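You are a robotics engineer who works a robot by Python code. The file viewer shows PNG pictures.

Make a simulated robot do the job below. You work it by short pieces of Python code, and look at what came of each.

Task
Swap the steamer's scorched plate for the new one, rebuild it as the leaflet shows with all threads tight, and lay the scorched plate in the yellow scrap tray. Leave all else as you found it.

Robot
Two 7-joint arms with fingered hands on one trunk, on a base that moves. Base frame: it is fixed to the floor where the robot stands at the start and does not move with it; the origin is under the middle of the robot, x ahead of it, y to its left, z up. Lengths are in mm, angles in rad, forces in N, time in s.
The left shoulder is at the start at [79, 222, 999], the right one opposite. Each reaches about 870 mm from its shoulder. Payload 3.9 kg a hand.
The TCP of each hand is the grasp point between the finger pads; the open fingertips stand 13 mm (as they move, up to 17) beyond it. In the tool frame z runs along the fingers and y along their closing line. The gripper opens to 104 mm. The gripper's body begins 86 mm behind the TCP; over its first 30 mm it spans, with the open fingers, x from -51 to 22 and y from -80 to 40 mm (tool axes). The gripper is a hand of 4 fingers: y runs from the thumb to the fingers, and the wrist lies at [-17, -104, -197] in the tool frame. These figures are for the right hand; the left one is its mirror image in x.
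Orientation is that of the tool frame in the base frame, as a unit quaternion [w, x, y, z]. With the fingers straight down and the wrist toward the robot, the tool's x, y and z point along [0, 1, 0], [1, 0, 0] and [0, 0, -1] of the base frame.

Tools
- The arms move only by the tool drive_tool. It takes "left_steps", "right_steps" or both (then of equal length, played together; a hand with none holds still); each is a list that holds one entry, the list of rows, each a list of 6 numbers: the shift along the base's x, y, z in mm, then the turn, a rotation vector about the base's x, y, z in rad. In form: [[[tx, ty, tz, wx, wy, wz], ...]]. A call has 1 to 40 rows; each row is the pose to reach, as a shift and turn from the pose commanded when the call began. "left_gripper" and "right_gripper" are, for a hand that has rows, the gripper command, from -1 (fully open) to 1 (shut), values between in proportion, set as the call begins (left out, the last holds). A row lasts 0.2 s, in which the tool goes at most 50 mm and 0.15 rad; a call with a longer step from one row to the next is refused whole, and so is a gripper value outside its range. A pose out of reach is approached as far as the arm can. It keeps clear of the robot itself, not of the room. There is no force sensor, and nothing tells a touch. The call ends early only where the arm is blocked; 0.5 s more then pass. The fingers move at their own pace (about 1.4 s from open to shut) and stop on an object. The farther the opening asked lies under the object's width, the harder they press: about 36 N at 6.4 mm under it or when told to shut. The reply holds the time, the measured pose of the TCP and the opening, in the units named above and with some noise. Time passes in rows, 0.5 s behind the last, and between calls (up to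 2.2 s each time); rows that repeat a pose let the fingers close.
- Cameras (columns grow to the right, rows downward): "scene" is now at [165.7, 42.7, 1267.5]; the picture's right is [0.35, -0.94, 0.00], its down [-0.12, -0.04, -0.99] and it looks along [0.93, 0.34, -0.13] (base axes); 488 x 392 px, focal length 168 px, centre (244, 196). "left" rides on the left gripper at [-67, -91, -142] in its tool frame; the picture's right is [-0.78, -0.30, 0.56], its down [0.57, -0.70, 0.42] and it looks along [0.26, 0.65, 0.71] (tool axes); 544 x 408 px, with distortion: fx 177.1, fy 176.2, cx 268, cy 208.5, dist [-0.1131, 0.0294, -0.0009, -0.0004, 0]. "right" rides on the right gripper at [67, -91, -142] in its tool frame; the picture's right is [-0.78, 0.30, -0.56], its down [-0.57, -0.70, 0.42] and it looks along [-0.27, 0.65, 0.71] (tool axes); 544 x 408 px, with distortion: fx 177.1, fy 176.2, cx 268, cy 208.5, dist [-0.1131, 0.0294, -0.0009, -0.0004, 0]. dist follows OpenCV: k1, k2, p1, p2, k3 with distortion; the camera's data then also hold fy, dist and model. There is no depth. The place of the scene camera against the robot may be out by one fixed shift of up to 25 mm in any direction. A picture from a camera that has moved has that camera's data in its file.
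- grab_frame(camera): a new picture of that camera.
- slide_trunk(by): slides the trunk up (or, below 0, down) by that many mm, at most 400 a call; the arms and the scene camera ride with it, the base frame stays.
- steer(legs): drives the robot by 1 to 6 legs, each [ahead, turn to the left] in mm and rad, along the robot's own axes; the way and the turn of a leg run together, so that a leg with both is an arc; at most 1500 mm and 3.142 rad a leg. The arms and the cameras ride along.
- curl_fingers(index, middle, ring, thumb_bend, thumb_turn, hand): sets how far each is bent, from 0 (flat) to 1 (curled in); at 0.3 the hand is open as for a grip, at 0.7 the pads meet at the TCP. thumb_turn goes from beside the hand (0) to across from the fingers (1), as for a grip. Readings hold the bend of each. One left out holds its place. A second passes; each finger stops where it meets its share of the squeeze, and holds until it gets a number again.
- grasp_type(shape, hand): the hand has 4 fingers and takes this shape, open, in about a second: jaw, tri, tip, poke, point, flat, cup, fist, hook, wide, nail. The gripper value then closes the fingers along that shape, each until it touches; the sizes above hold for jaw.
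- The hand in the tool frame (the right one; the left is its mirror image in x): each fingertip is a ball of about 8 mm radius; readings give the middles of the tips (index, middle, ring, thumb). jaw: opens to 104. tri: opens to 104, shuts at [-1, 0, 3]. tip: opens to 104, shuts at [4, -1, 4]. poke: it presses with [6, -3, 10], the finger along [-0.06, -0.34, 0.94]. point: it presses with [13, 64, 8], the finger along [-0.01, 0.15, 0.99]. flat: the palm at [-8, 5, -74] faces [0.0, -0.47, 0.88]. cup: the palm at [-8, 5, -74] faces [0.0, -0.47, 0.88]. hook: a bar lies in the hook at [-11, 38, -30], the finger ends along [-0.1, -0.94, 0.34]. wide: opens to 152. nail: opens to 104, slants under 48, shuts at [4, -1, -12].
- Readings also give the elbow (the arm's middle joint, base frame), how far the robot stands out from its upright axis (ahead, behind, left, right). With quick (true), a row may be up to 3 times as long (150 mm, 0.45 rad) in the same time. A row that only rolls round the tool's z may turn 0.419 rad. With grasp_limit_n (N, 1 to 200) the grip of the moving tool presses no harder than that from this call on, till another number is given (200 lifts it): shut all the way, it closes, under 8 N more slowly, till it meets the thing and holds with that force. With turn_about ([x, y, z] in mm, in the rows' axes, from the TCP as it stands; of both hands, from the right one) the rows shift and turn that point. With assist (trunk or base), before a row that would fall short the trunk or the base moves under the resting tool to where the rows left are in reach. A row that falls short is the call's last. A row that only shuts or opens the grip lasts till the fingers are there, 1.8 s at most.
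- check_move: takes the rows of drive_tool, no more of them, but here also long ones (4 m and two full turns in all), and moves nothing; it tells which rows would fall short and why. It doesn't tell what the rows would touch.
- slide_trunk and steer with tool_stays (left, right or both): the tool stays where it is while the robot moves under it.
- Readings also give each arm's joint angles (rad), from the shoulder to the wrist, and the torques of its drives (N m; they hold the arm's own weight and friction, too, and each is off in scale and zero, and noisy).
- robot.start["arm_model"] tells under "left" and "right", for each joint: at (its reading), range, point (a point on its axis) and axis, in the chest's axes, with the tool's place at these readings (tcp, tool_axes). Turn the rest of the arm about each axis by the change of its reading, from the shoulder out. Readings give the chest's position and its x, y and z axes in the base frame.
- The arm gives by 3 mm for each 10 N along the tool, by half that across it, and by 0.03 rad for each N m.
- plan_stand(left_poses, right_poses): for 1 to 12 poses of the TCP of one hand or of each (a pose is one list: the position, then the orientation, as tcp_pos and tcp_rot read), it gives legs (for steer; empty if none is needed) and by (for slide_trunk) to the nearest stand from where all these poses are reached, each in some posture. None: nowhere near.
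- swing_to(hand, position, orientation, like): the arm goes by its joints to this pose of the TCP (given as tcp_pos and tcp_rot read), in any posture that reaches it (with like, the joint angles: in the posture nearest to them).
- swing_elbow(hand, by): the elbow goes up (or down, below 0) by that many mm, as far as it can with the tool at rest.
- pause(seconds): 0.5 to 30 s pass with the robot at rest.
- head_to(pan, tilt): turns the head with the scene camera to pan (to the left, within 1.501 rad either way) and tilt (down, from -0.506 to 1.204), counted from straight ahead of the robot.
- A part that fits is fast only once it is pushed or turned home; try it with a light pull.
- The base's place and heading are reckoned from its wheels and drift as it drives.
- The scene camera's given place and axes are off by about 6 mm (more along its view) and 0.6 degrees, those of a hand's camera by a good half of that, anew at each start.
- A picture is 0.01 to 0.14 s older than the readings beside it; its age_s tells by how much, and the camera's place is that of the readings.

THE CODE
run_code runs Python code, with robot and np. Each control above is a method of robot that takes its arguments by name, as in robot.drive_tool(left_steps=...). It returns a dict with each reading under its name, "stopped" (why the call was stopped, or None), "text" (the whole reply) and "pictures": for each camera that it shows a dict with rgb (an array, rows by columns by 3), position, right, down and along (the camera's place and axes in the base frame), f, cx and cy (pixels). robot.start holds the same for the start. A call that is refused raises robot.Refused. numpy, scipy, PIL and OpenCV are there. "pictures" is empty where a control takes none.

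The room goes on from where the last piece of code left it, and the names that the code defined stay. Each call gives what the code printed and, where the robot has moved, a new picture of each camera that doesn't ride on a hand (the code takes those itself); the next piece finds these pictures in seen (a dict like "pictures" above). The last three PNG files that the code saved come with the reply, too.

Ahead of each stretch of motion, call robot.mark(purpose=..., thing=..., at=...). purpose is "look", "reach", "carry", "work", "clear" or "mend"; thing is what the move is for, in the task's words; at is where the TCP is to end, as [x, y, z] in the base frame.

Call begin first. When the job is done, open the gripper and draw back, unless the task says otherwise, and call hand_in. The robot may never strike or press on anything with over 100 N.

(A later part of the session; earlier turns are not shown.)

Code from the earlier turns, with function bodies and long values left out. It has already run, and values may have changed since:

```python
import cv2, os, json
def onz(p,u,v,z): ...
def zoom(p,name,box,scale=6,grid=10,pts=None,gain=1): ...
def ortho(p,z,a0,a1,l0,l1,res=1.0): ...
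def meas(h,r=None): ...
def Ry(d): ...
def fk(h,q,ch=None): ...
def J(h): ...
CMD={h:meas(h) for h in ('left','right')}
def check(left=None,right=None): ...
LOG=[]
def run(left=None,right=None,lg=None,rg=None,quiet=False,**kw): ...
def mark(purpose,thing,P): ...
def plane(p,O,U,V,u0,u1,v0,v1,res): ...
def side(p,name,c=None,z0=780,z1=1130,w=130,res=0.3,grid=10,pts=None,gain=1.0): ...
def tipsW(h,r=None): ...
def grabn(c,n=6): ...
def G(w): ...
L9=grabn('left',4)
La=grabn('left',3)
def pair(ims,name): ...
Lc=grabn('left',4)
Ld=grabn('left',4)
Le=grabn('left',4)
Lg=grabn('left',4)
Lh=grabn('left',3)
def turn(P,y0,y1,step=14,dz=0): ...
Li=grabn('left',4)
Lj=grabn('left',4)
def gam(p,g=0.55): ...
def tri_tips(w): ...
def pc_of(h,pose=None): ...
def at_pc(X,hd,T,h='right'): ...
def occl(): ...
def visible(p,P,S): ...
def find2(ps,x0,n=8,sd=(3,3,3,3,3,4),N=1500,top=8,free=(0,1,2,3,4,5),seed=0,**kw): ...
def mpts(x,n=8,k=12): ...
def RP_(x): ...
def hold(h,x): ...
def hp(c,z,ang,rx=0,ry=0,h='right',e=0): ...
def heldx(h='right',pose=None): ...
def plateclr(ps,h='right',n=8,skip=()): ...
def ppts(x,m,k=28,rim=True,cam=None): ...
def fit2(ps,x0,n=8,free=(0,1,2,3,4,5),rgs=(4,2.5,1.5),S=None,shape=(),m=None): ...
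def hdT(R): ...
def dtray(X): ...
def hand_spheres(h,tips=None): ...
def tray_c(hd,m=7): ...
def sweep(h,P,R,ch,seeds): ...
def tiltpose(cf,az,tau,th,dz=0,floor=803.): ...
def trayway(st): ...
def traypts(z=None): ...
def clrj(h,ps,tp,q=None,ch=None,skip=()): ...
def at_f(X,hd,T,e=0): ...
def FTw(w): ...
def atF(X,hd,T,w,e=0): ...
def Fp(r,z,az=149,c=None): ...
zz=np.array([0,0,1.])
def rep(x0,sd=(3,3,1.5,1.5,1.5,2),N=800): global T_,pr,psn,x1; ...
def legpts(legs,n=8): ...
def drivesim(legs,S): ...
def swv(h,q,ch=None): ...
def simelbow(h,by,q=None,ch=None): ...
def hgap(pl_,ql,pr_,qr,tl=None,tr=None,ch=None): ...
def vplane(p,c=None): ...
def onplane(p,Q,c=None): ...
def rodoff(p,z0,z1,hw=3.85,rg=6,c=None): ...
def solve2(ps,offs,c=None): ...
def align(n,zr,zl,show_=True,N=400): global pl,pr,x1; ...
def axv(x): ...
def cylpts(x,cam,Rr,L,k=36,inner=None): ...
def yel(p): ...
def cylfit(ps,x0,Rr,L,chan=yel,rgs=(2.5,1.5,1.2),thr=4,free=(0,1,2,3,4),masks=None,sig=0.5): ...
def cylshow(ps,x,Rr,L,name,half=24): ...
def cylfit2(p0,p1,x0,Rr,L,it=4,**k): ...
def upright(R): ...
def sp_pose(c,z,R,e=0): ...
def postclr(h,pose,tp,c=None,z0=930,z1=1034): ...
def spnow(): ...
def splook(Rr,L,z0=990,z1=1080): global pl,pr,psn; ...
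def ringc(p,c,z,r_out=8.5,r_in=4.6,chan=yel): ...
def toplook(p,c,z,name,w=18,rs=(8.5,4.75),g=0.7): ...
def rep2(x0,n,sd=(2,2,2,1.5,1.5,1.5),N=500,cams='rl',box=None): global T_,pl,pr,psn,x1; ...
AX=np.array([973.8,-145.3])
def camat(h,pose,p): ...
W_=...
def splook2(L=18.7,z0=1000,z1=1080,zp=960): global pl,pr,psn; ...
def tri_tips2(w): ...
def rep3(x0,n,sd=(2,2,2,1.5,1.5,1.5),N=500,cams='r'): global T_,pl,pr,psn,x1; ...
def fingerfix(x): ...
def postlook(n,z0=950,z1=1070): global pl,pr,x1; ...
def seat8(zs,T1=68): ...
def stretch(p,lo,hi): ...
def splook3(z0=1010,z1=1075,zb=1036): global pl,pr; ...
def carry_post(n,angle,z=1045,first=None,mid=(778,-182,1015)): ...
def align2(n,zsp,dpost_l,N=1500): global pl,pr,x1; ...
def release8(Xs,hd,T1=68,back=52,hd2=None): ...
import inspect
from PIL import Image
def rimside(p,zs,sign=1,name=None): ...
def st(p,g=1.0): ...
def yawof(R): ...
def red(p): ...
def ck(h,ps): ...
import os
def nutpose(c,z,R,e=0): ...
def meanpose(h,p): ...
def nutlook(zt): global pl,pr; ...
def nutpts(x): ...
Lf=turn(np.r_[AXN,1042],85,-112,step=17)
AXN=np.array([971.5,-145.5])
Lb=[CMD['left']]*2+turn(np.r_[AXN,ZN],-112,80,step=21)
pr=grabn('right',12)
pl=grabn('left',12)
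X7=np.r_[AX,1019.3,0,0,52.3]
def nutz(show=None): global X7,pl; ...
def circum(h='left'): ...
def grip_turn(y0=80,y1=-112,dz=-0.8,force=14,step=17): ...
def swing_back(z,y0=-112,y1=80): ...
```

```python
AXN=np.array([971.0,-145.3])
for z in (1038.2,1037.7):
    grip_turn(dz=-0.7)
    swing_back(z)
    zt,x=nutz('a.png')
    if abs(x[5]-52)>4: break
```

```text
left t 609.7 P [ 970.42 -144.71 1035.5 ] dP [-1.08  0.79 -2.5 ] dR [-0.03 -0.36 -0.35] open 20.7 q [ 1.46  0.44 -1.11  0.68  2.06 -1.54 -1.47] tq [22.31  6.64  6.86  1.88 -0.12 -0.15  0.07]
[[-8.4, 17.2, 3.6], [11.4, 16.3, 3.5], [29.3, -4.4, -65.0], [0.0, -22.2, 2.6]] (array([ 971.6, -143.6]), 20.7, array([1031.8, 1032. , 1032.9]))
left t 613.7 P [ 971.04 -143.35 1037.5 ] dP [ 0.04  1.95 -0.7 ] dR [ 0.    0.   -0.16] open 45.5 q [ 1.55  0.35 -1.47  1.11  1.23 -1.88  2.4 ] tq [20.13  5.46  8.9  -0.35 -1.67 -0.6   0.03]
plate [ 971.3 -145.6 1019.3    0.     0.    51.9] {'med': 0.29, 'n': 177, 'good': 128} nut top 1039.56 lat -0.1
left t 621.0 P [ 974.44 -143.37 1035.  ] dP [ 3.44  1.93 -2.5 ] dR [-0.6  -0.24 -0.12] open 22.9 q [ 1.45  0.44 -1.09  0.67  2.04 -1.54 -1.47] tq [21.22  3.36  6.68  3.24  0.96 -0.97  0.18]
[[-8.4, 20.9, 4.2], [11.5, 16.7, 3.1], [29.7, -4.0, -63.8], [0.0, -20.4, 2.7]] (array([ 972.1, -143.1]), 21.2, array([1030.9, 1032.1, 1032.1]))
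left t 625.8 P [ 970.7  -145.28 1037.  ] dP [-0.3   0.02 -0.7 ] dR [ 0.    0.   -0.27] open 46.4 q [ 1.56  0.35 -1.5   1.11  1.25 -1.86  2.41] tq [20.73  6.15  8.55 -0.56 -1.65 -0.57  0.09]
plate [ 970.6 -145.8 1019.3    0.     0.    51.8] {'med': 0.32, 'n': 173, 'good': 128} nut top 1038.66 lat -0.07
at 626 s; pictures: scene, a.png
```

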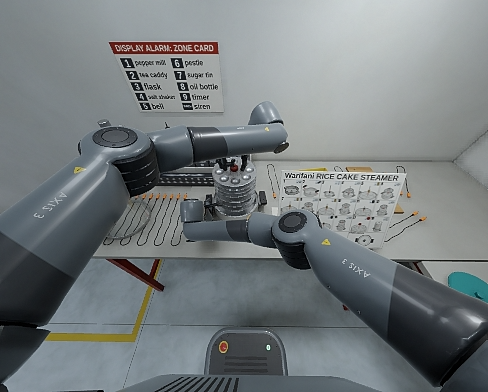

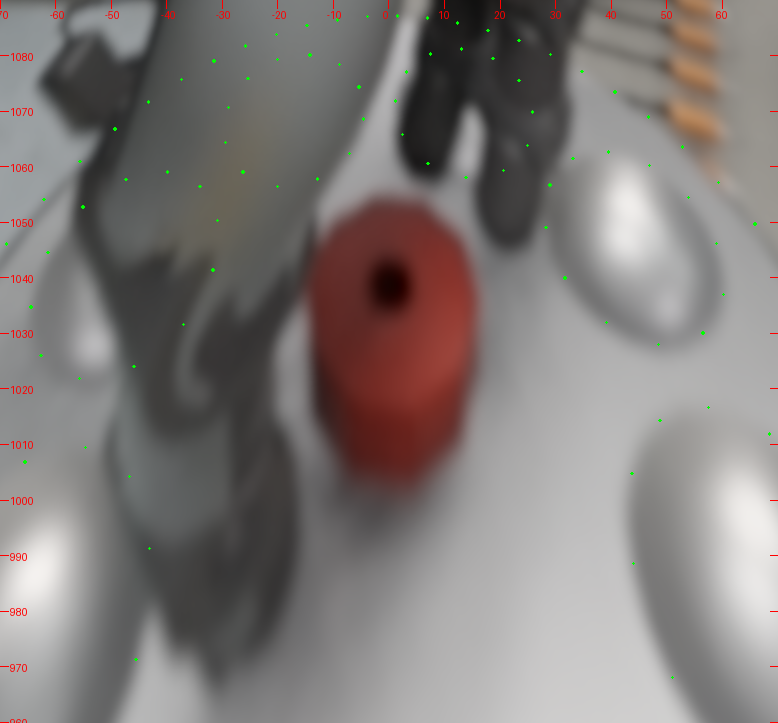

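```python
grip_turn(dz=-0.5)
swing_back(1037.2)
zt,x=nutz('a.png')
```

```text
left t 632.7 P [ 972.2  -144.65 1035.7 ] dP [ 1.2   0.65 -1.5 ] dR [-0.54 -0.39 -0.23] open 21.2 q [ 1.47  0.45 -1.13  0.69  2.09 -1.53 -1.47] tq [21.29  1.8   7.13  3.71  1.73 -1.12  0.23]
[[-9.4, 18.2, 3.2], [10.9, 15.9, 3.4], [30.0, -5.0, -64.3], [1.2, -21.2, 3.2]] (array([ 971.3, -143.5]), 20.6, array([1032.5, 1032.5, 1032.4]))
left t 636.8 P [ 970.41 -145.92 1037.  ] dP [-0.59 -0.62 -0.2 ] dR [-0.03 -0.11  0.07] open 46.1 q [ 1.66  0.36 -1.64  1.13  1.41 -1.78  2.44] tq [20.76  5.83  7.75 -1.8  -1.76 -0.52  0.04]
plate [ 972.7 -146.3 1019.3    0.     0.    50.4] {'med': 0.56, 'n': 152, 'good': 65} nut top 1037.2 lat -0.94
at 637 s; pictures: scene, a.png
```

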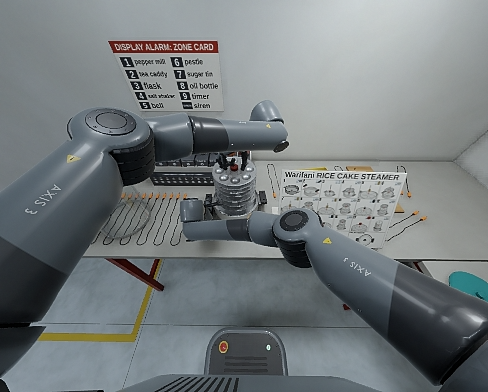

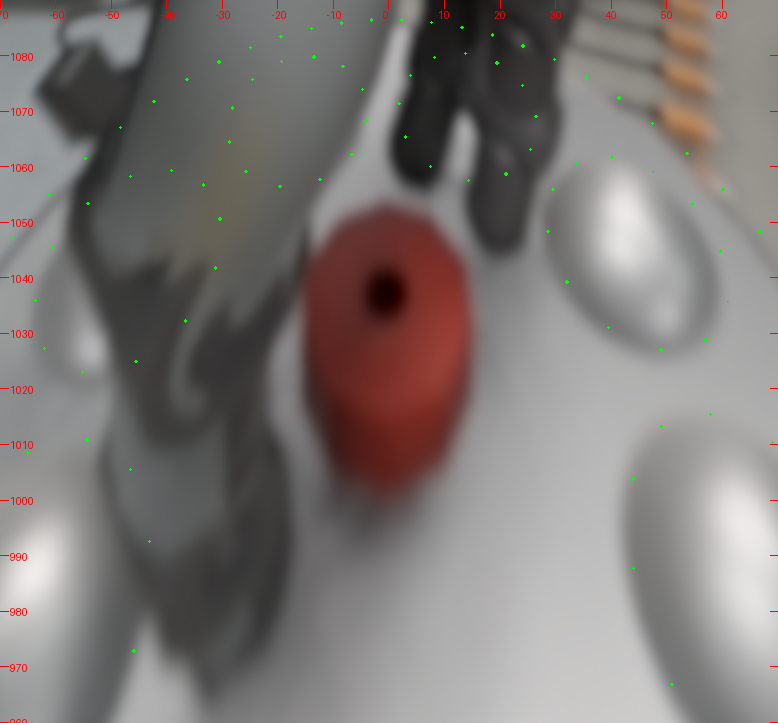

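```python
def nutangle(p,c=None,zt=1037.2):
    "turn of the ten-cornered nut, from its outline on the top plane"
    c=AX if c is None else c
    a=ortho(p,zt,c[0]-24,c[0]+24,c[1]-24,c[1]+24,0.1);return Image.fromarray(np.clip(a.astype(float)*1.5,0,255).astype('uint8'))
IM=[nutangle(pl,x[:2])]
def chunk(y0,y1,force,first=False,step=12):
    P=CMD['left'][0]
    ps=([CMD['left']]*2 if first else [])+turn(P,y0,y1,step=step,dz=-0.1);t=check(left=ps);assert 'every row' in t,t
    mark('work','red nut of the steamer',ps[-1][0])
    r=run(left=ps,lg=1,grasp_limit_n=force);print(r['left_fingertips'],circum(),'right',meas('right')[0].round(1),r['right_joint torques'])
    global pl
    pl=grabn('left',12);zoom(gam(pl,0.7),'c.png',(236,218,300,275),8,10);IM.append(Image.open('c.png').copy())
IM=[];zoom(gam(pl,0.7),'c.png',(236,218,300,275),8,10);IM.append(Image.open('c.png').copy())
chunk(80,26,24,first=True)
pair(IM[-2:],'a.png');os.remove('c.png')
```

```text
left t 642.4 P [ 969.99 -144.19 1035.8 ] dP [-1.01  1.11 -1.3 ] dR [ 0.4   0.25 -0.26] open 22.6 q [ 1.67  0.73 -1.73  1.66  1.09 -1.29  1.86] tq [19.51  4.79 11.4  -1.37 -2.04  0.32  0.11]
[[-8.9, 19.9, 3.9], [11.4, 16.4, 2.8], [29.9, -4.9, -64.4], [-0.7, -19.1, 2.7]] (array([ 971.7, -145.2]), 20.2, array([1031.8, 1033.1, 1033.1])) right [946.6 -25.6 842.6] [15.19, -1.48, 4.99, 1.52, -1.0, 0.28, -0.07]
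at 643 s; pictures: scene, a.png
```

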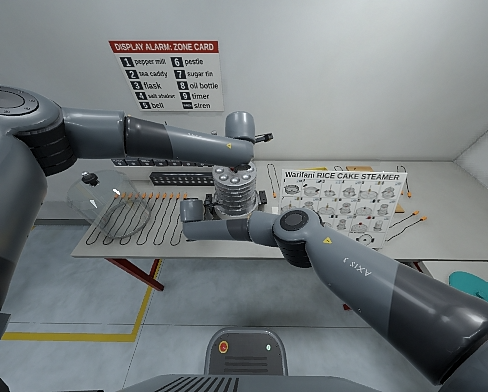

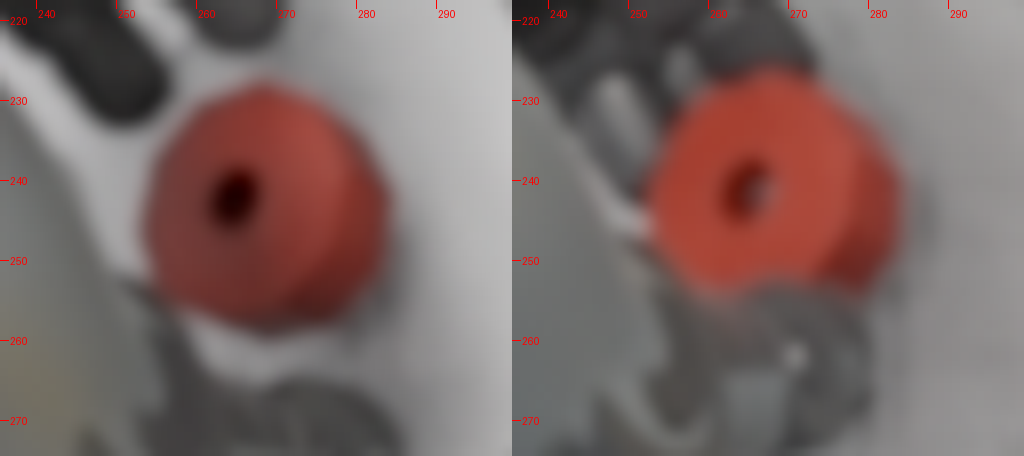

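```python
chunk(26,-28,24)
pair(IM[-2:],'a.png');os.remove('c.png')
x,inf=find2([pl],np.r_[AX,1019.3,0,0,51],8,sd=(1.5,1.5,1,.5,.5,4),N=600,top=3);print(x.round(1),inf)
```

```text
left t 646.7 P [ 972.02 -143.14 1035.2 ] dP [ 1.02  2.16 -1.8 ] dR [ 0.18 -0.18  0.12] open 21.7 q [ 1.62  0.94 -1.73  1.72  1.22 -0.67  0.86] tq [19.26  2.27 12.9   0.83 -0.86  1.07  0.1 ]
[[-8.9, 19.9, 3.9], [11.4, 16.4, 2.8], [29.9, -4.9, -64.4], [-0.7, -19.1, 2.7]] (array([ 972.2, -145.1]), 20.2, array([1031.3, 1032.5, 1032.5])) right [946.6 -25.6 842.6] [15.23, -1.89, 4.81, 1.56, -0.77, 0.46, -0.15]
[ 972.8 -145.3 1016.1    0.2    0.    46.7] {'med': 0.27, 'n': 177, 'good': 133, 'spread': np.float64(0.0)}
at 647 s; pictures: scene, a.png
```

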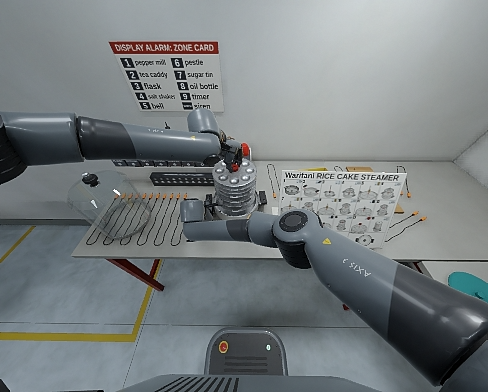

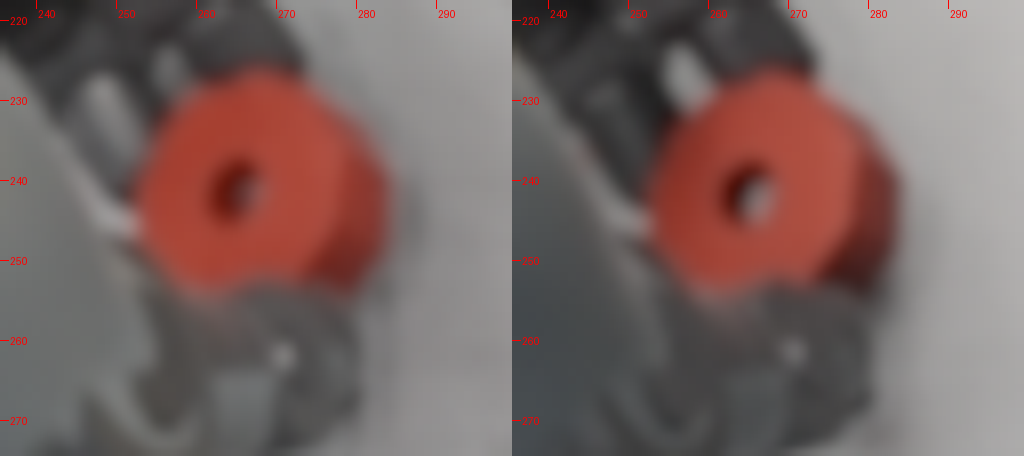

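```python
pr_a=pr;pr_b=grabn('right',12)
chunk(-28,-55,24,step=9)
pair(IM[-2:],'a.png');os.remove('c.png')
x,inf=find2([pl],np.r_[AX,1018,0,0,42],8,sd=(1.5,1.5,1.5,.5,.5,10),N=1500,top=4);print(x.round(1),inf)
pr_c=grabn('right',12)
ims=[Image.fromarray(np.clip(gam(p,0.7)['rgb'],0,255).astype('uint8')).crop((0,100,300,400)).resize((510,510),Image.BICUBIC) for p in (pr_a,pr_b,pr_c)];pair(ims,'b.png')
```

```text
left t 651.3 P [ 972.38 -141.87 1036.2 ] dP [ 1.38  3.43 -0.7 ] dR [ 0.17 -0.56  0.11] open 21.5 q [ 1.56  0.92 -1.58  1.56  1.78 -0.67 -0.08] tq [20.04  0.92 12.5   1.96  0.36  0.62  0.16]
[[-8.9, 19.9, 3.9], [11.1, 16.2, 2.3], [29.9, -4.9, -64.4], [-0.7, -19.1, 2.7]] (array([ 971.3, -143.8]), 20.1, array([1032.3, 1034.1, 1033.4])) right [946.6 -25.5 842.5] [14.84, -1.56, 4.72, 1.82, -0.81, 0.71, -0.15]
[ 972.4 -145.4 1016.4    0.1    0.6   41.3] {'med': 0.33, 'n': 176, 'good': 137, 'spread': np.float64(0.1)}
at 654 s; pictures: scene, a.png, b.png
```

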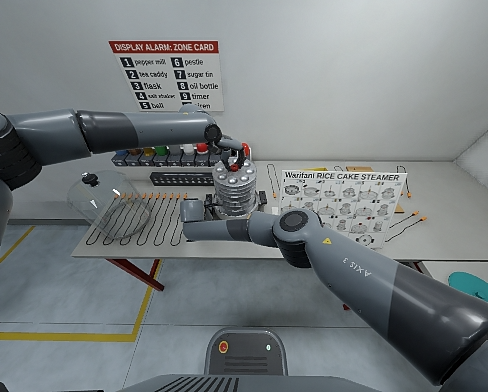

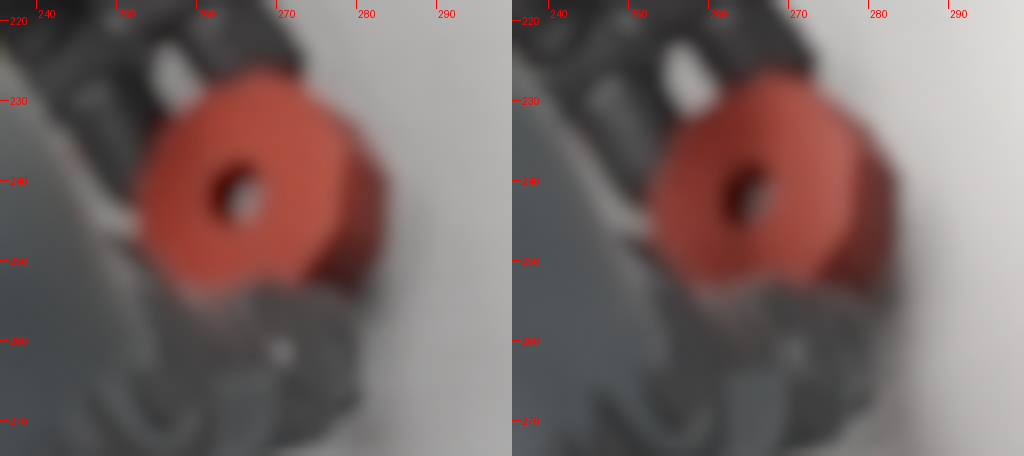

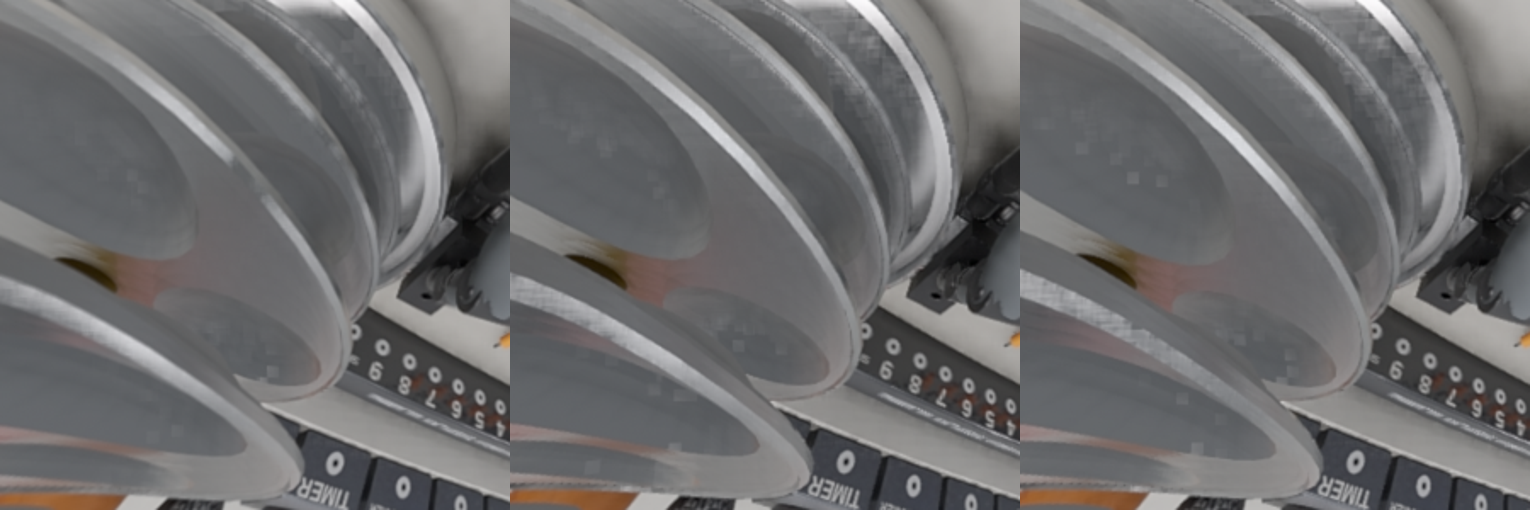

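```python
def stacklook(a0):
    global pr
    x,inf=find2([pl],np.r_[AX,1017,0,0,a0],8,sd=(1.5,1.5,1.5,.5,.5,10),N=1500,top=4);print(x.round(1),inf)
    pr=grabn('right',12);RIM_.append(Image.fromarray(np.clip(gam(pr,0.7)['rgb'],0,255).astype('uint8')).crop((0,100,300,400)).resize((510,510),Image.BICUBIC));pair(RIM_[-2:],'b.png')
    pair(IM[-2:],'a.png');os.remove('c.png');return x
RIM_=[ims[-1]]
chunk(-55,-80,36,step=8)
x=stacklook(36)
```

```text
left t 657.9 P [ 974.63 -143.67 1036.4 ] dP [ 3.63  1.63 -0.4 ] dR [-0.23 -0.89  0.02] open 17.5 q [ 1.46  0.79 -1.36  1.27  2.09 -0.98 -0.81] tq [19.85  2.62 10.93  3.34  1.19 -0.36  0.17]
[[-8.9, 19.9, 3.9], [10.9, 14.5, 3.9], [29.9, -4.9, -64.4], [-2.0, -19.0, 3.4]] (array([ 971.4, -145.1]), 19.9, array([1032.5, 1032.8, 1032.8])) right [946.7 -25.7 842.5] [14.61, -1.14, 4.66, 1.49, -0.89, 0.5, -0.12]
[ 972.8 -145.9 1016.8    0.3   -0.3   40. ] {'med': 0.33, 'n': 181, 'good': 135, 'spread': np.float64(0.1)}
at 661 s; pictures: scene, b.png, a.png
```

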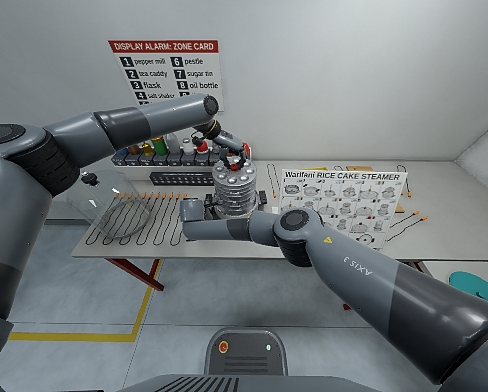

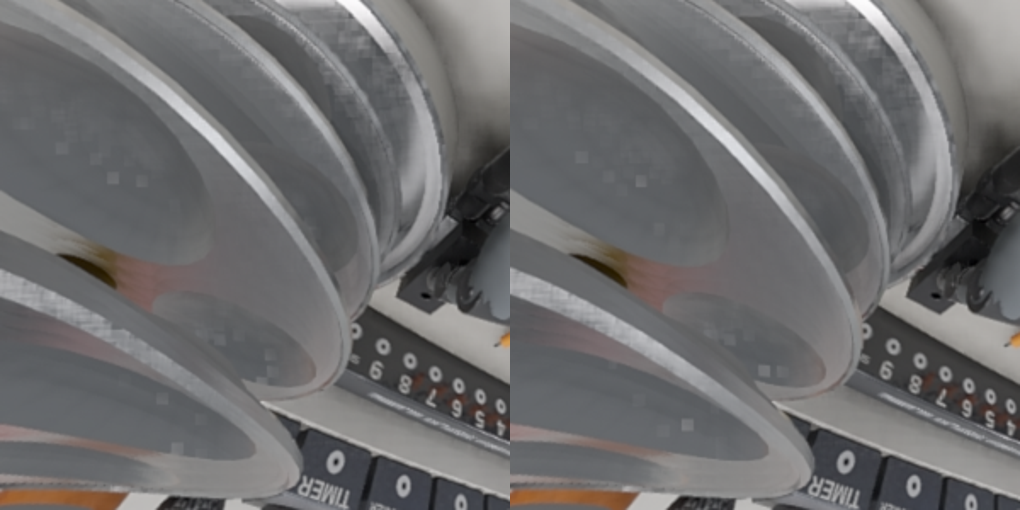

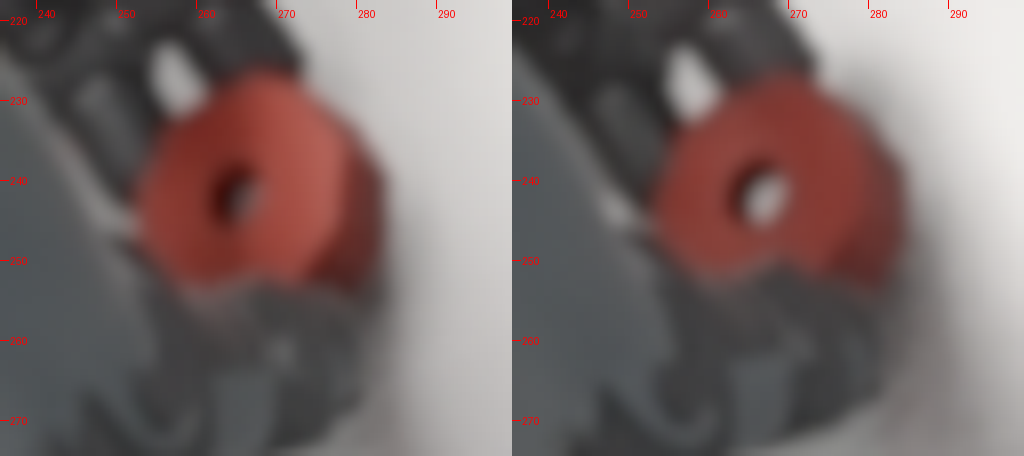

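```python
chunk(-80,-108,36,step=8)
x=stacklook(38)
```

```text
left t 664.2 P [ 973.39 -143.98 1036.4 ] dP [ 2.39  1.32 -0.3 ] dR [-0.48 -0.92  0.59] open 17.5 q [ 1.46  0.53 -1.2   0.81  2.14 -1.43 -1.38] tq [21.53  4.11  8.28  2.7   0.86 -1.12  0.1 ]
[[-8.9, 19.9, 3.9], [10.9, 14.5, 3.9], [29.9, -4.9, -64.4], [-0.4, -18.9, 2.8]] (array([ 969.9, -143.7]), 19.9, array([1032.4, 1032.7, 1033.5])) right [946.7 -25.8 842.5] [14.48, 0.31, 4.6, 1.6, -0.8, 0.13, 0.0]
[ 972.7 -151.6 1013.1    0.2   -0.2   36.4] {'med': 0.31, 'n': 160, 'good': 106, 'spread': np.float64(0.1)}
at 667 s; pictures: scene, b.png, a.png
```

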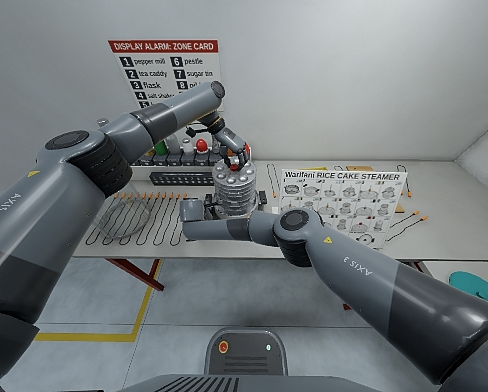

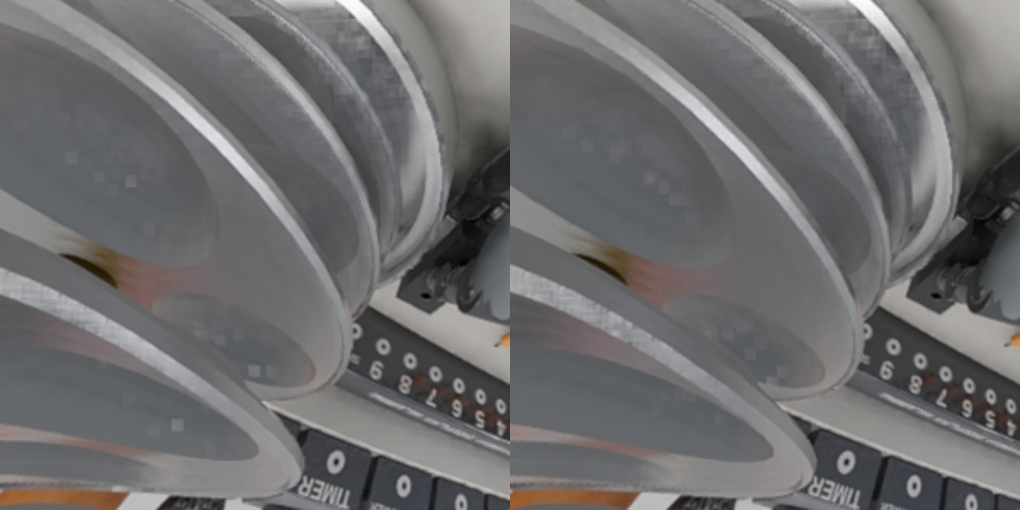

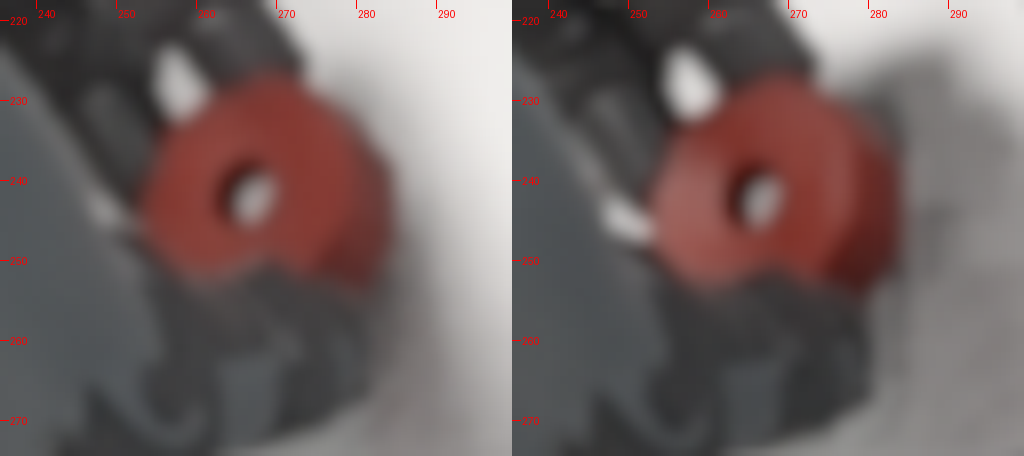

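```python
AXN=np.array([971.3,-145.3])
ps=[CMD['left']]*2+turn(np.r_[AXN,1037.3],-108,20,step=22);t=check(left=ps);assert 'every row' in t,t
mark('reach','red nut of the steamer',ps[-1][0]);run(left=ps,lg=G(46))
pl=grabn('left',12);zoom(gam(pl,0.7),'c.png',(236,218,300,275),8,10);IM.append(Image.open('c.png').copy())
x=stacklook(38)
chunk(20,-10,36,first=True,step=8)
x=stacklook(36)
```

```text
left t 672.8 P [ 972.05 -145.46 1036.6 ] dP [ 0.75 -0.16 -0.7 ] dR [-0.08 -0.08  0.08] open 46.7 q [ 1.7   0.76 -1.78  1.69  1.08 -1.19  1.8 ] tq [19.21  5.02 10.2  -2.27 -1.51 -0.34  0.05]
[ 973.  -141.1 1014.3    0.8   -1.5   37.7] {'med': 0.45, 'n': 152, 'good': 82, 'spread': np.float64(0.3)}
left t 679.1 P [ 971.27 -143.56 1037.  ] dP [-0.03  1.74 -0.2 ] dR [0.46 0.11 0.06] open 19.3 q [ 1.67  0.9  -1.79  1.75  1.06 -0.83  1.31] tq [19.37  2.88 11.92 -1.19 -1.43  0.7   0.05]
[[-9.0, 20.5, 4.1], [11.5, 16.7, 3.4], [30.1, -5.3, -64.5], [-0.8, -18.8, 1.9]] (array([ 972.4, -145.7]), 20.3, array([1032.8, 1033.6, 1035.2])) right [946.6 -25.6 842.6] [14.97, -0.91, 4.77, 2.32, -1.1, 0.35, -0.06]
[ 975.  -144.  1013.1    1.6   -1.6   33.9] {'med': 0.43, 'n': 172, 'good': 100, 'spread': np.float64(0.2)}
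at 682 s; pictures: scene, b.png, a.png
```

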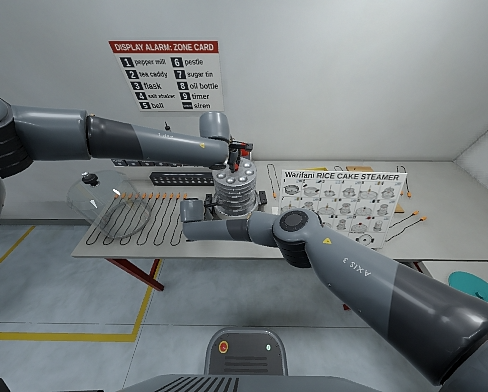

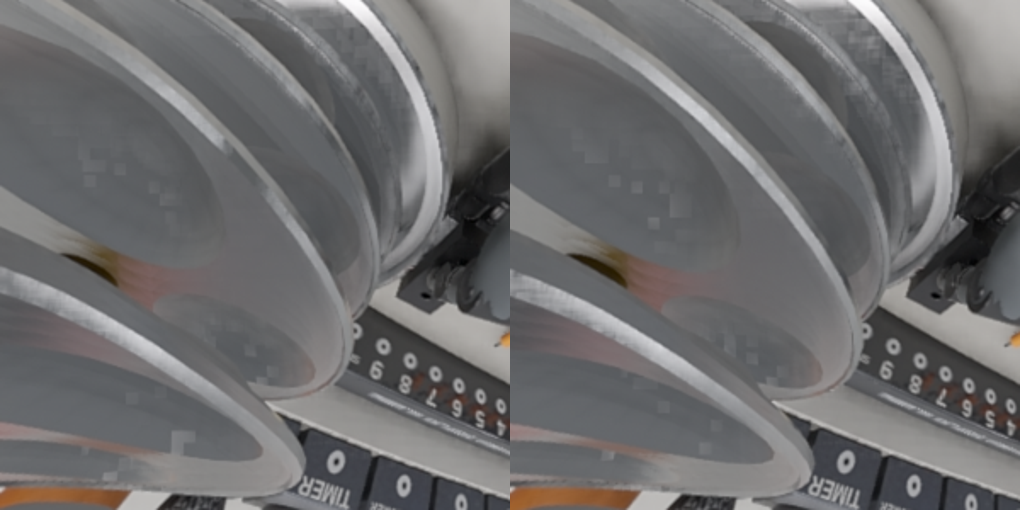

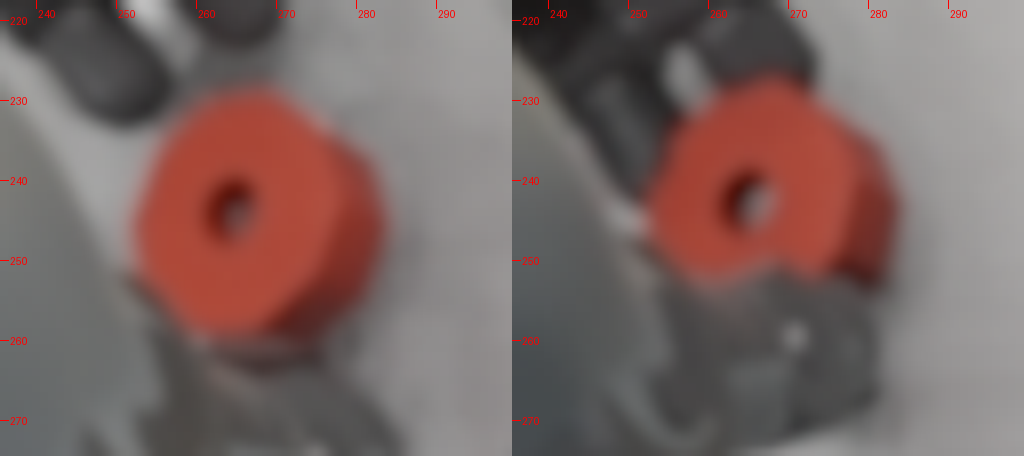

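```python
ims=[]
pl=grabn('left',30)
for p in (L9,La,Lb,Lc,Ld,Le,Lf,Lg,Lh,Li,Lj,pl):
    a=p['rgb'].astype(float);r=cv2.GaussianBlur((a[...,0]-0.5*(a[...,1]+a[...,2])).astype('float32'),(0,0),6);r[:200]=0;r[290:]=0;r[:,:220]=0;r[:,320:]=0
    v,u=np.unravel_index(r.argmax(),r.shape)
    ims.append(Image.fromarray(np.clip(gam(p,0.7)['rgb'],0,255).astype('uint8')).crop((u-22,v-22,u+22,v+22)).resize((308,308),Image.BICUBIC))
W_=Image.new('RGB',(308*4,308*3))
for i,im in enumerate(ims): W_.paste(im,(308*(i%4),308*(i//4)))
W_.save('a.png')
```

```text
Traceback (most recent call last):
  File "code323", line 4, in <module>
    a=p['rgb'].astype(float);r=cv2.GaussianBlur((a[...,0]-0.5*(a[...,1]+a[...,2])).astype('float32'),(0,0),6);r[:200]=0;r[290:]=0;r[:,:220]=0;r[:,320:]=0
      ~^^^^^^^
TypeError: list indices must be integers or slices, not str
at 685 s; pictures: none, as the robot has not moved
```

```python
ims=[];nm=[]
for k in ('L9','La','Lc','Ld','Le','Lg','Lh','Li','Lj','pl'):
    p=globals()[k]
    if not isinstance(p,dict): continue
    a=p['rgb'].astype(float);r=cv2.GaussianBlur((a[...,0]-0.5*(a[...,1]+a[...,2])).astype('float32'),(0,0),6);r[:200]=0;r[290:]=0;r[:,:220]=0;r[:,320:]=0
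    v,u=np.unravel_index(r.argmax(),r.shape);nm.append(k)
    ims.append(Image.fromarray(np.clip(gam(p,0.7)['rgb'],0,255).astype('uint8')).crop((u-22,v-22,u+22,v+22)).resize((308,308),Image.BICUBIC))
W_=Image.new('RGB',(308*4,308*3))
for i,im in enumerate(ims): W_.paste(im,(308*(i%4),308*(i//4)))
W_.save('a.png');print(nm)
```

```text
['L9', 'La', 'Lc', 'Ld', 'Le', 'Lg', 'Lh', 'Li', 'Lj', 'pl']
at 685 s; pictures: a.png
```

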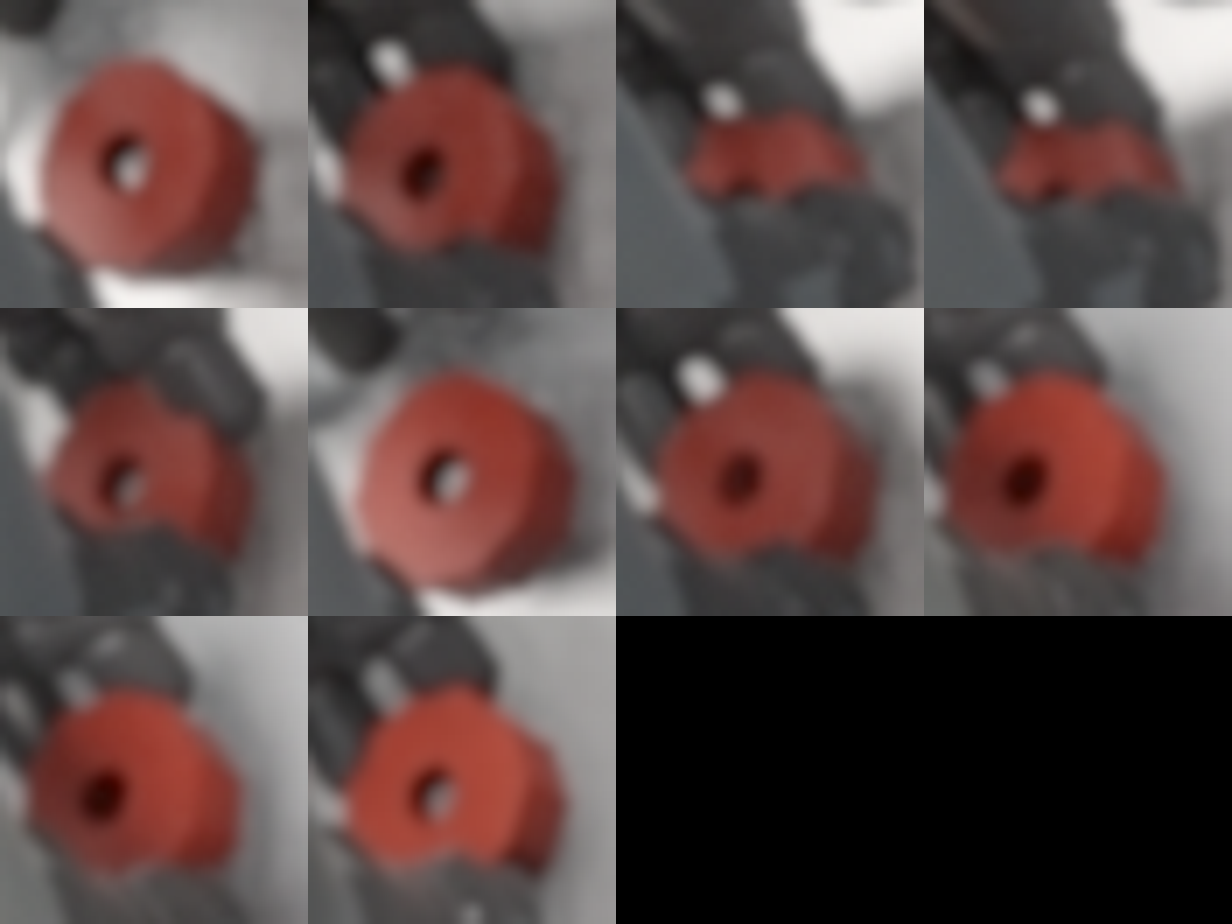

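```python
chunk(-10,-50,36,step=8)
x=stacklook(30)
print(fk('left',J('left'))[3].round(2))
```

```text
left t 689.0 P [ 972.6 -143.3 1035.9] dP [ 1.3  2.  -1.2] dR [ 0.02 -0.11  0.04] open 19.4 q [ 1.61  0.92 -1.66  1.6   1.72 -0.62  0.08] tq [19.62  1.96 12.43 -0.12 -0.47  0.92  0.02]
[[-9.0, 20.5, 4.1], [10.7, 16.4, 3.8], [29.9, -4.4, -63.9], [-1.6, -19.6, 2.8]] (array([ 971.1, -145.8]), 20.5, array([1031.8, 1032.1, 1033.1])) right [946.7 -25.7 842.6] [14.98, -2.05, 4.92, 2.21, -0.9, 0.5, -0.14]
[ 972.3 -146.7 1016.6    0.6    0.4   27.3] {'med': 0.29, 'n': 176, 'good': 126, 'spread': np.float64(0.3)}
[[ 0.01 -0.96 -0.3 ]
 [-0.04 -0.3   0.95]
 [-0.8  -0.56 -0.2 ]
 [-0.02  0.36 -0.93]
 [-0.57  0.76  0.31]
 [-0.81 -0.59 -0.05]
 [-0.39  0.46  0.8 ]]
at 692 s; pictures: scene, b.png, a.png
```

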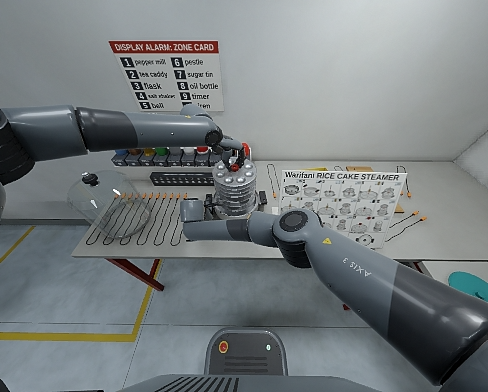

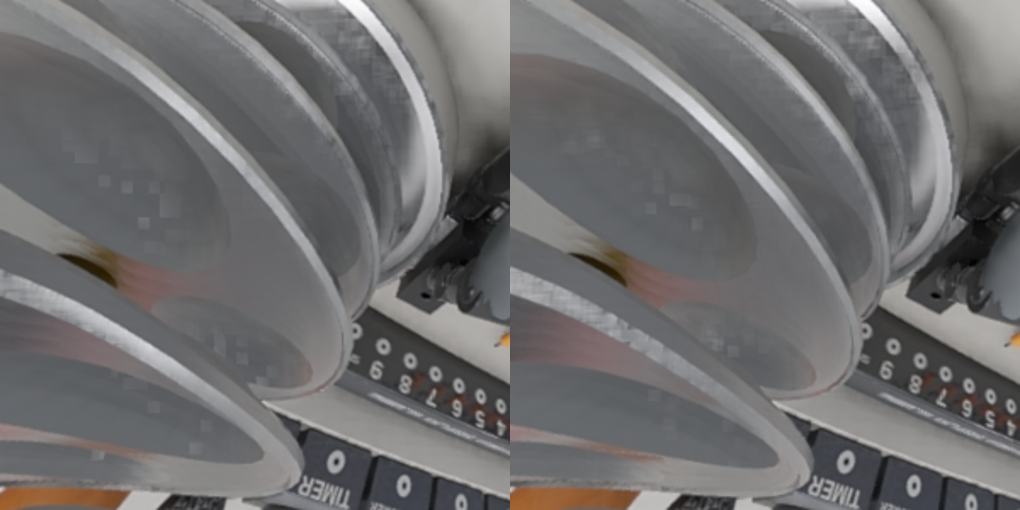

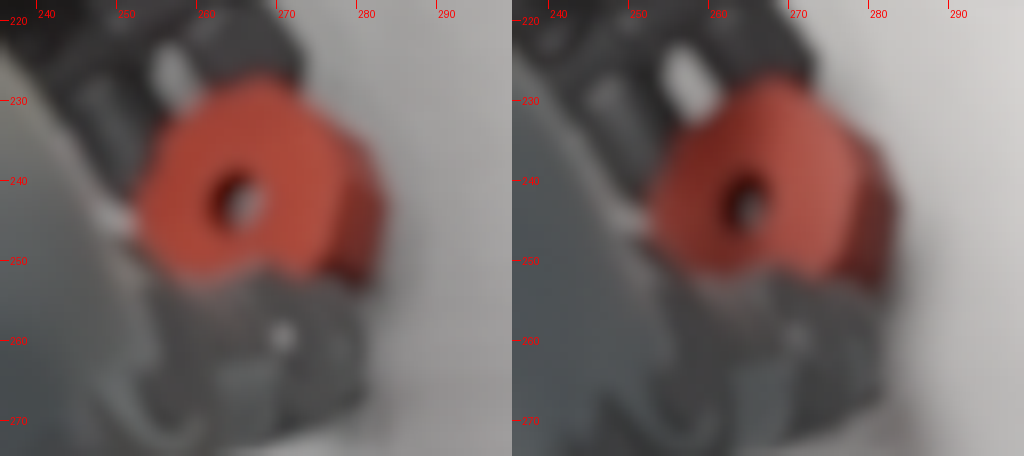

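```python
chunk(-50,-95,36,step=8)
x=stacklook(20)
```

```text
left t 696.1 P [ 972.4  -149.03 1036.1 ] dP [ 1.1  -3.73 -0.9 ] dR [-0.39 -0.13  0.06] open 12.2 q [ 1.44  0.66 -1.25  1.04  2.14 -1.23 -1.12] tq [20.55  6.73  8.55  1.12 -0.08 -1.11  0.09]
[[-7.7, 18.3, 4.0], [10.2, 5.4, -0.6], [29.9, -4.4, -63.9], [12.1, -6.7, -0.6]] (array([ 962.6, -144.2]), 22.5, array([1032.2, 1036.8, 1036.7])) right [945.9 -25.3 841.1] [13.71, 1.18, 4.04, 1.01, -0.67, -0.41, 0.06]
[ 965.5 -147.2 1016.5    0.6   -0.6   18.4] {'med': 0.32, 'n': 193, 'good': 136, 'spread': np.float64(0.1)}
at 699 s; pictures: scene, b.png, a.png
```

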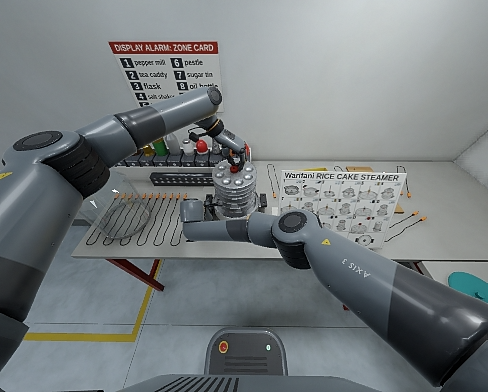

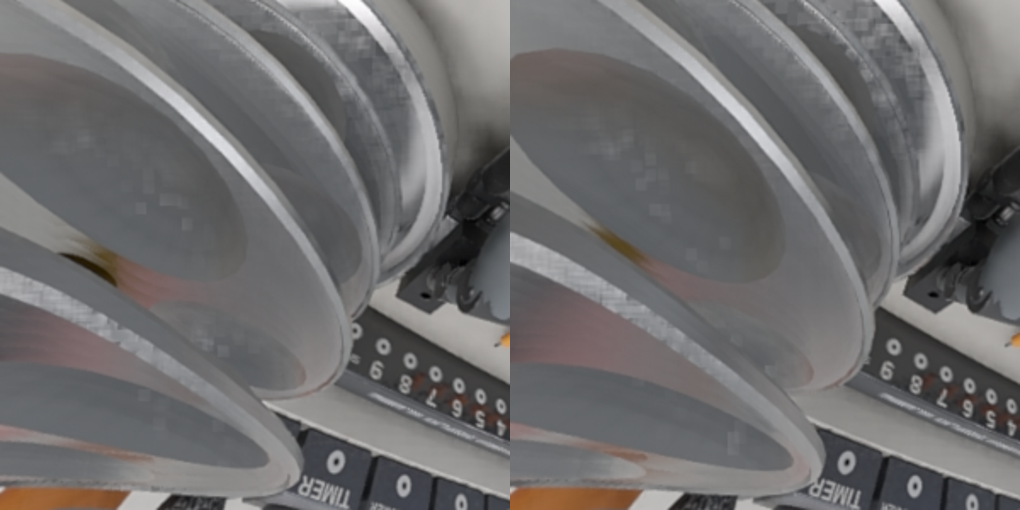

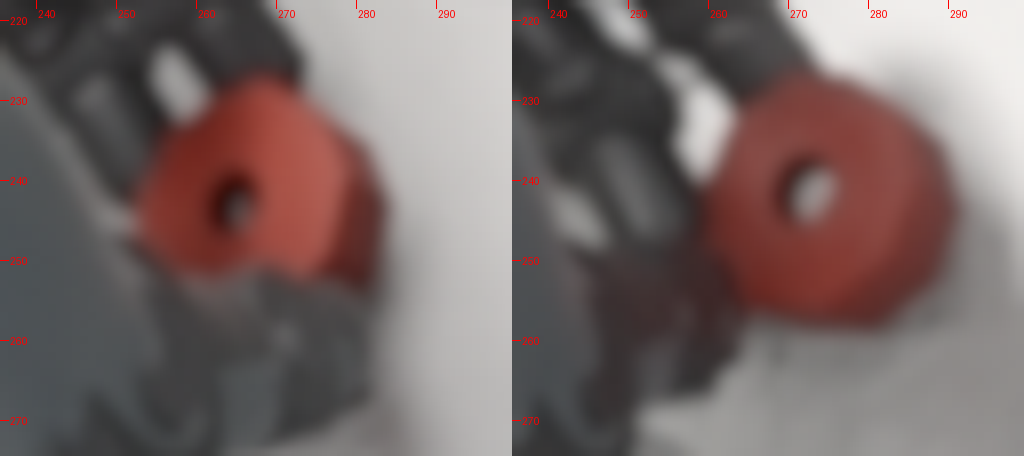

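```python
AXN=np.array([965.5,-145.8])
P,R=CMD['left'];p1=np.r_[AXN,1037.3]
ps=[(P,R),((P+p1)/2,R),(p1,R)]+turn(p1,-95,-25,step=18);t=check(left=ps);assert 'every row' in t,t
mark('reach','red nut of the steamer',p1);run(left=ps,lg=G(50))
pl=grabn('left',30);pr=grabn('right',12)
x,inf=find2([pl],np.r_[966,-146.5,1017,0,0,19],8,sd=(3,3,1.5,.5,.5,4),N=1500,top=4);print(x.round(1),inf,tipsW('left').round(1))
def nutshape(p,c,zt):
    res=0.1;a=ortho(p,zt,c[0]-24,c[0]+24,c[1]-24,c[1]+24,res).astype(np.float32)
    r=cv2.GaussianBlur(a[...,0],(0,0),6);m=np.zeros_like(r,bool);m[140:340,140:340]=True
    return Image.fromarray(np.clip(a*1.5,0,255).astype('uint8')).resize((720,720),Image.BICUBIC)
NS=[nutshape(pl,x[:2],x[2]+18.3)];NS[0].save('a.png');PLs=[pl];XS=[x]
```

```text
left t 703.9 P [ 965.84 -145.58 1035.6 ] dP [ 0.34  0.22 -1.7 ] dR [ 0.36  0.01 -0.12] open 50.7 q [ 1.72  0.94 -1.85  1.76  1.2  -0.63  1.  ] tq [18.71  4.65 10.52 -2.61 -1.19  0.21  0.03]
[ 969.3 -146.7 1012.4    1.3   -0.7   18.6] {'med': 0.35, 'n': 166, 'good': 99, 'spread': np.float64(0.2)} [[ 990.9 -168.9 1031. ]
 [1000.3 -149.5 1031.6]
 [ 972.2 -115.8 1089.5]
 [ 934.8 -131.8 1032. ]]
at 706 s; pictures: scene, a.png
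```

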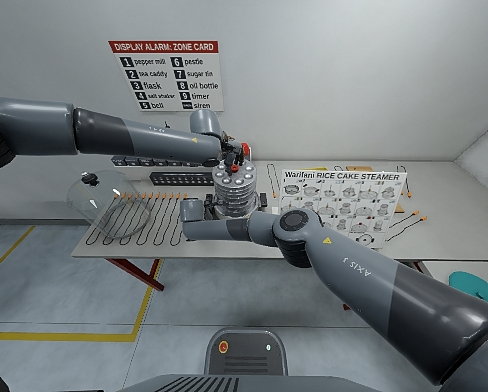

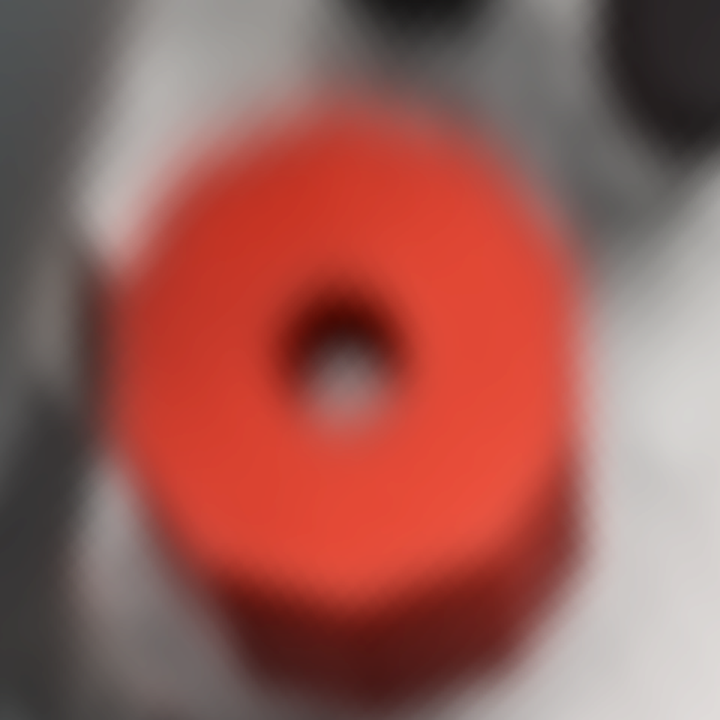

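```python
zoom(gam(pl,0.7),'a.png',(236,218,300,275),12,5,pts=tipsW('left'))
P,R=meas('left');print(P,onz(pl,[[264.5,243.5]],P[2]) if True else None)
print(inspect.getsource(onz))
```

```text
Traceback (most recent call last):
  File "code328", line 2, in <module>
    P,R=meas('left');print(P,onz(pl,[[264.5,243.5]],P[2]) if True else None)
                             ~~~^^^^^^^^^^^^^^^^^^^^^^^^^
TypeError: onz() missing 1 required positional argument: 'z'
at 706 s; pictures: a.png
```

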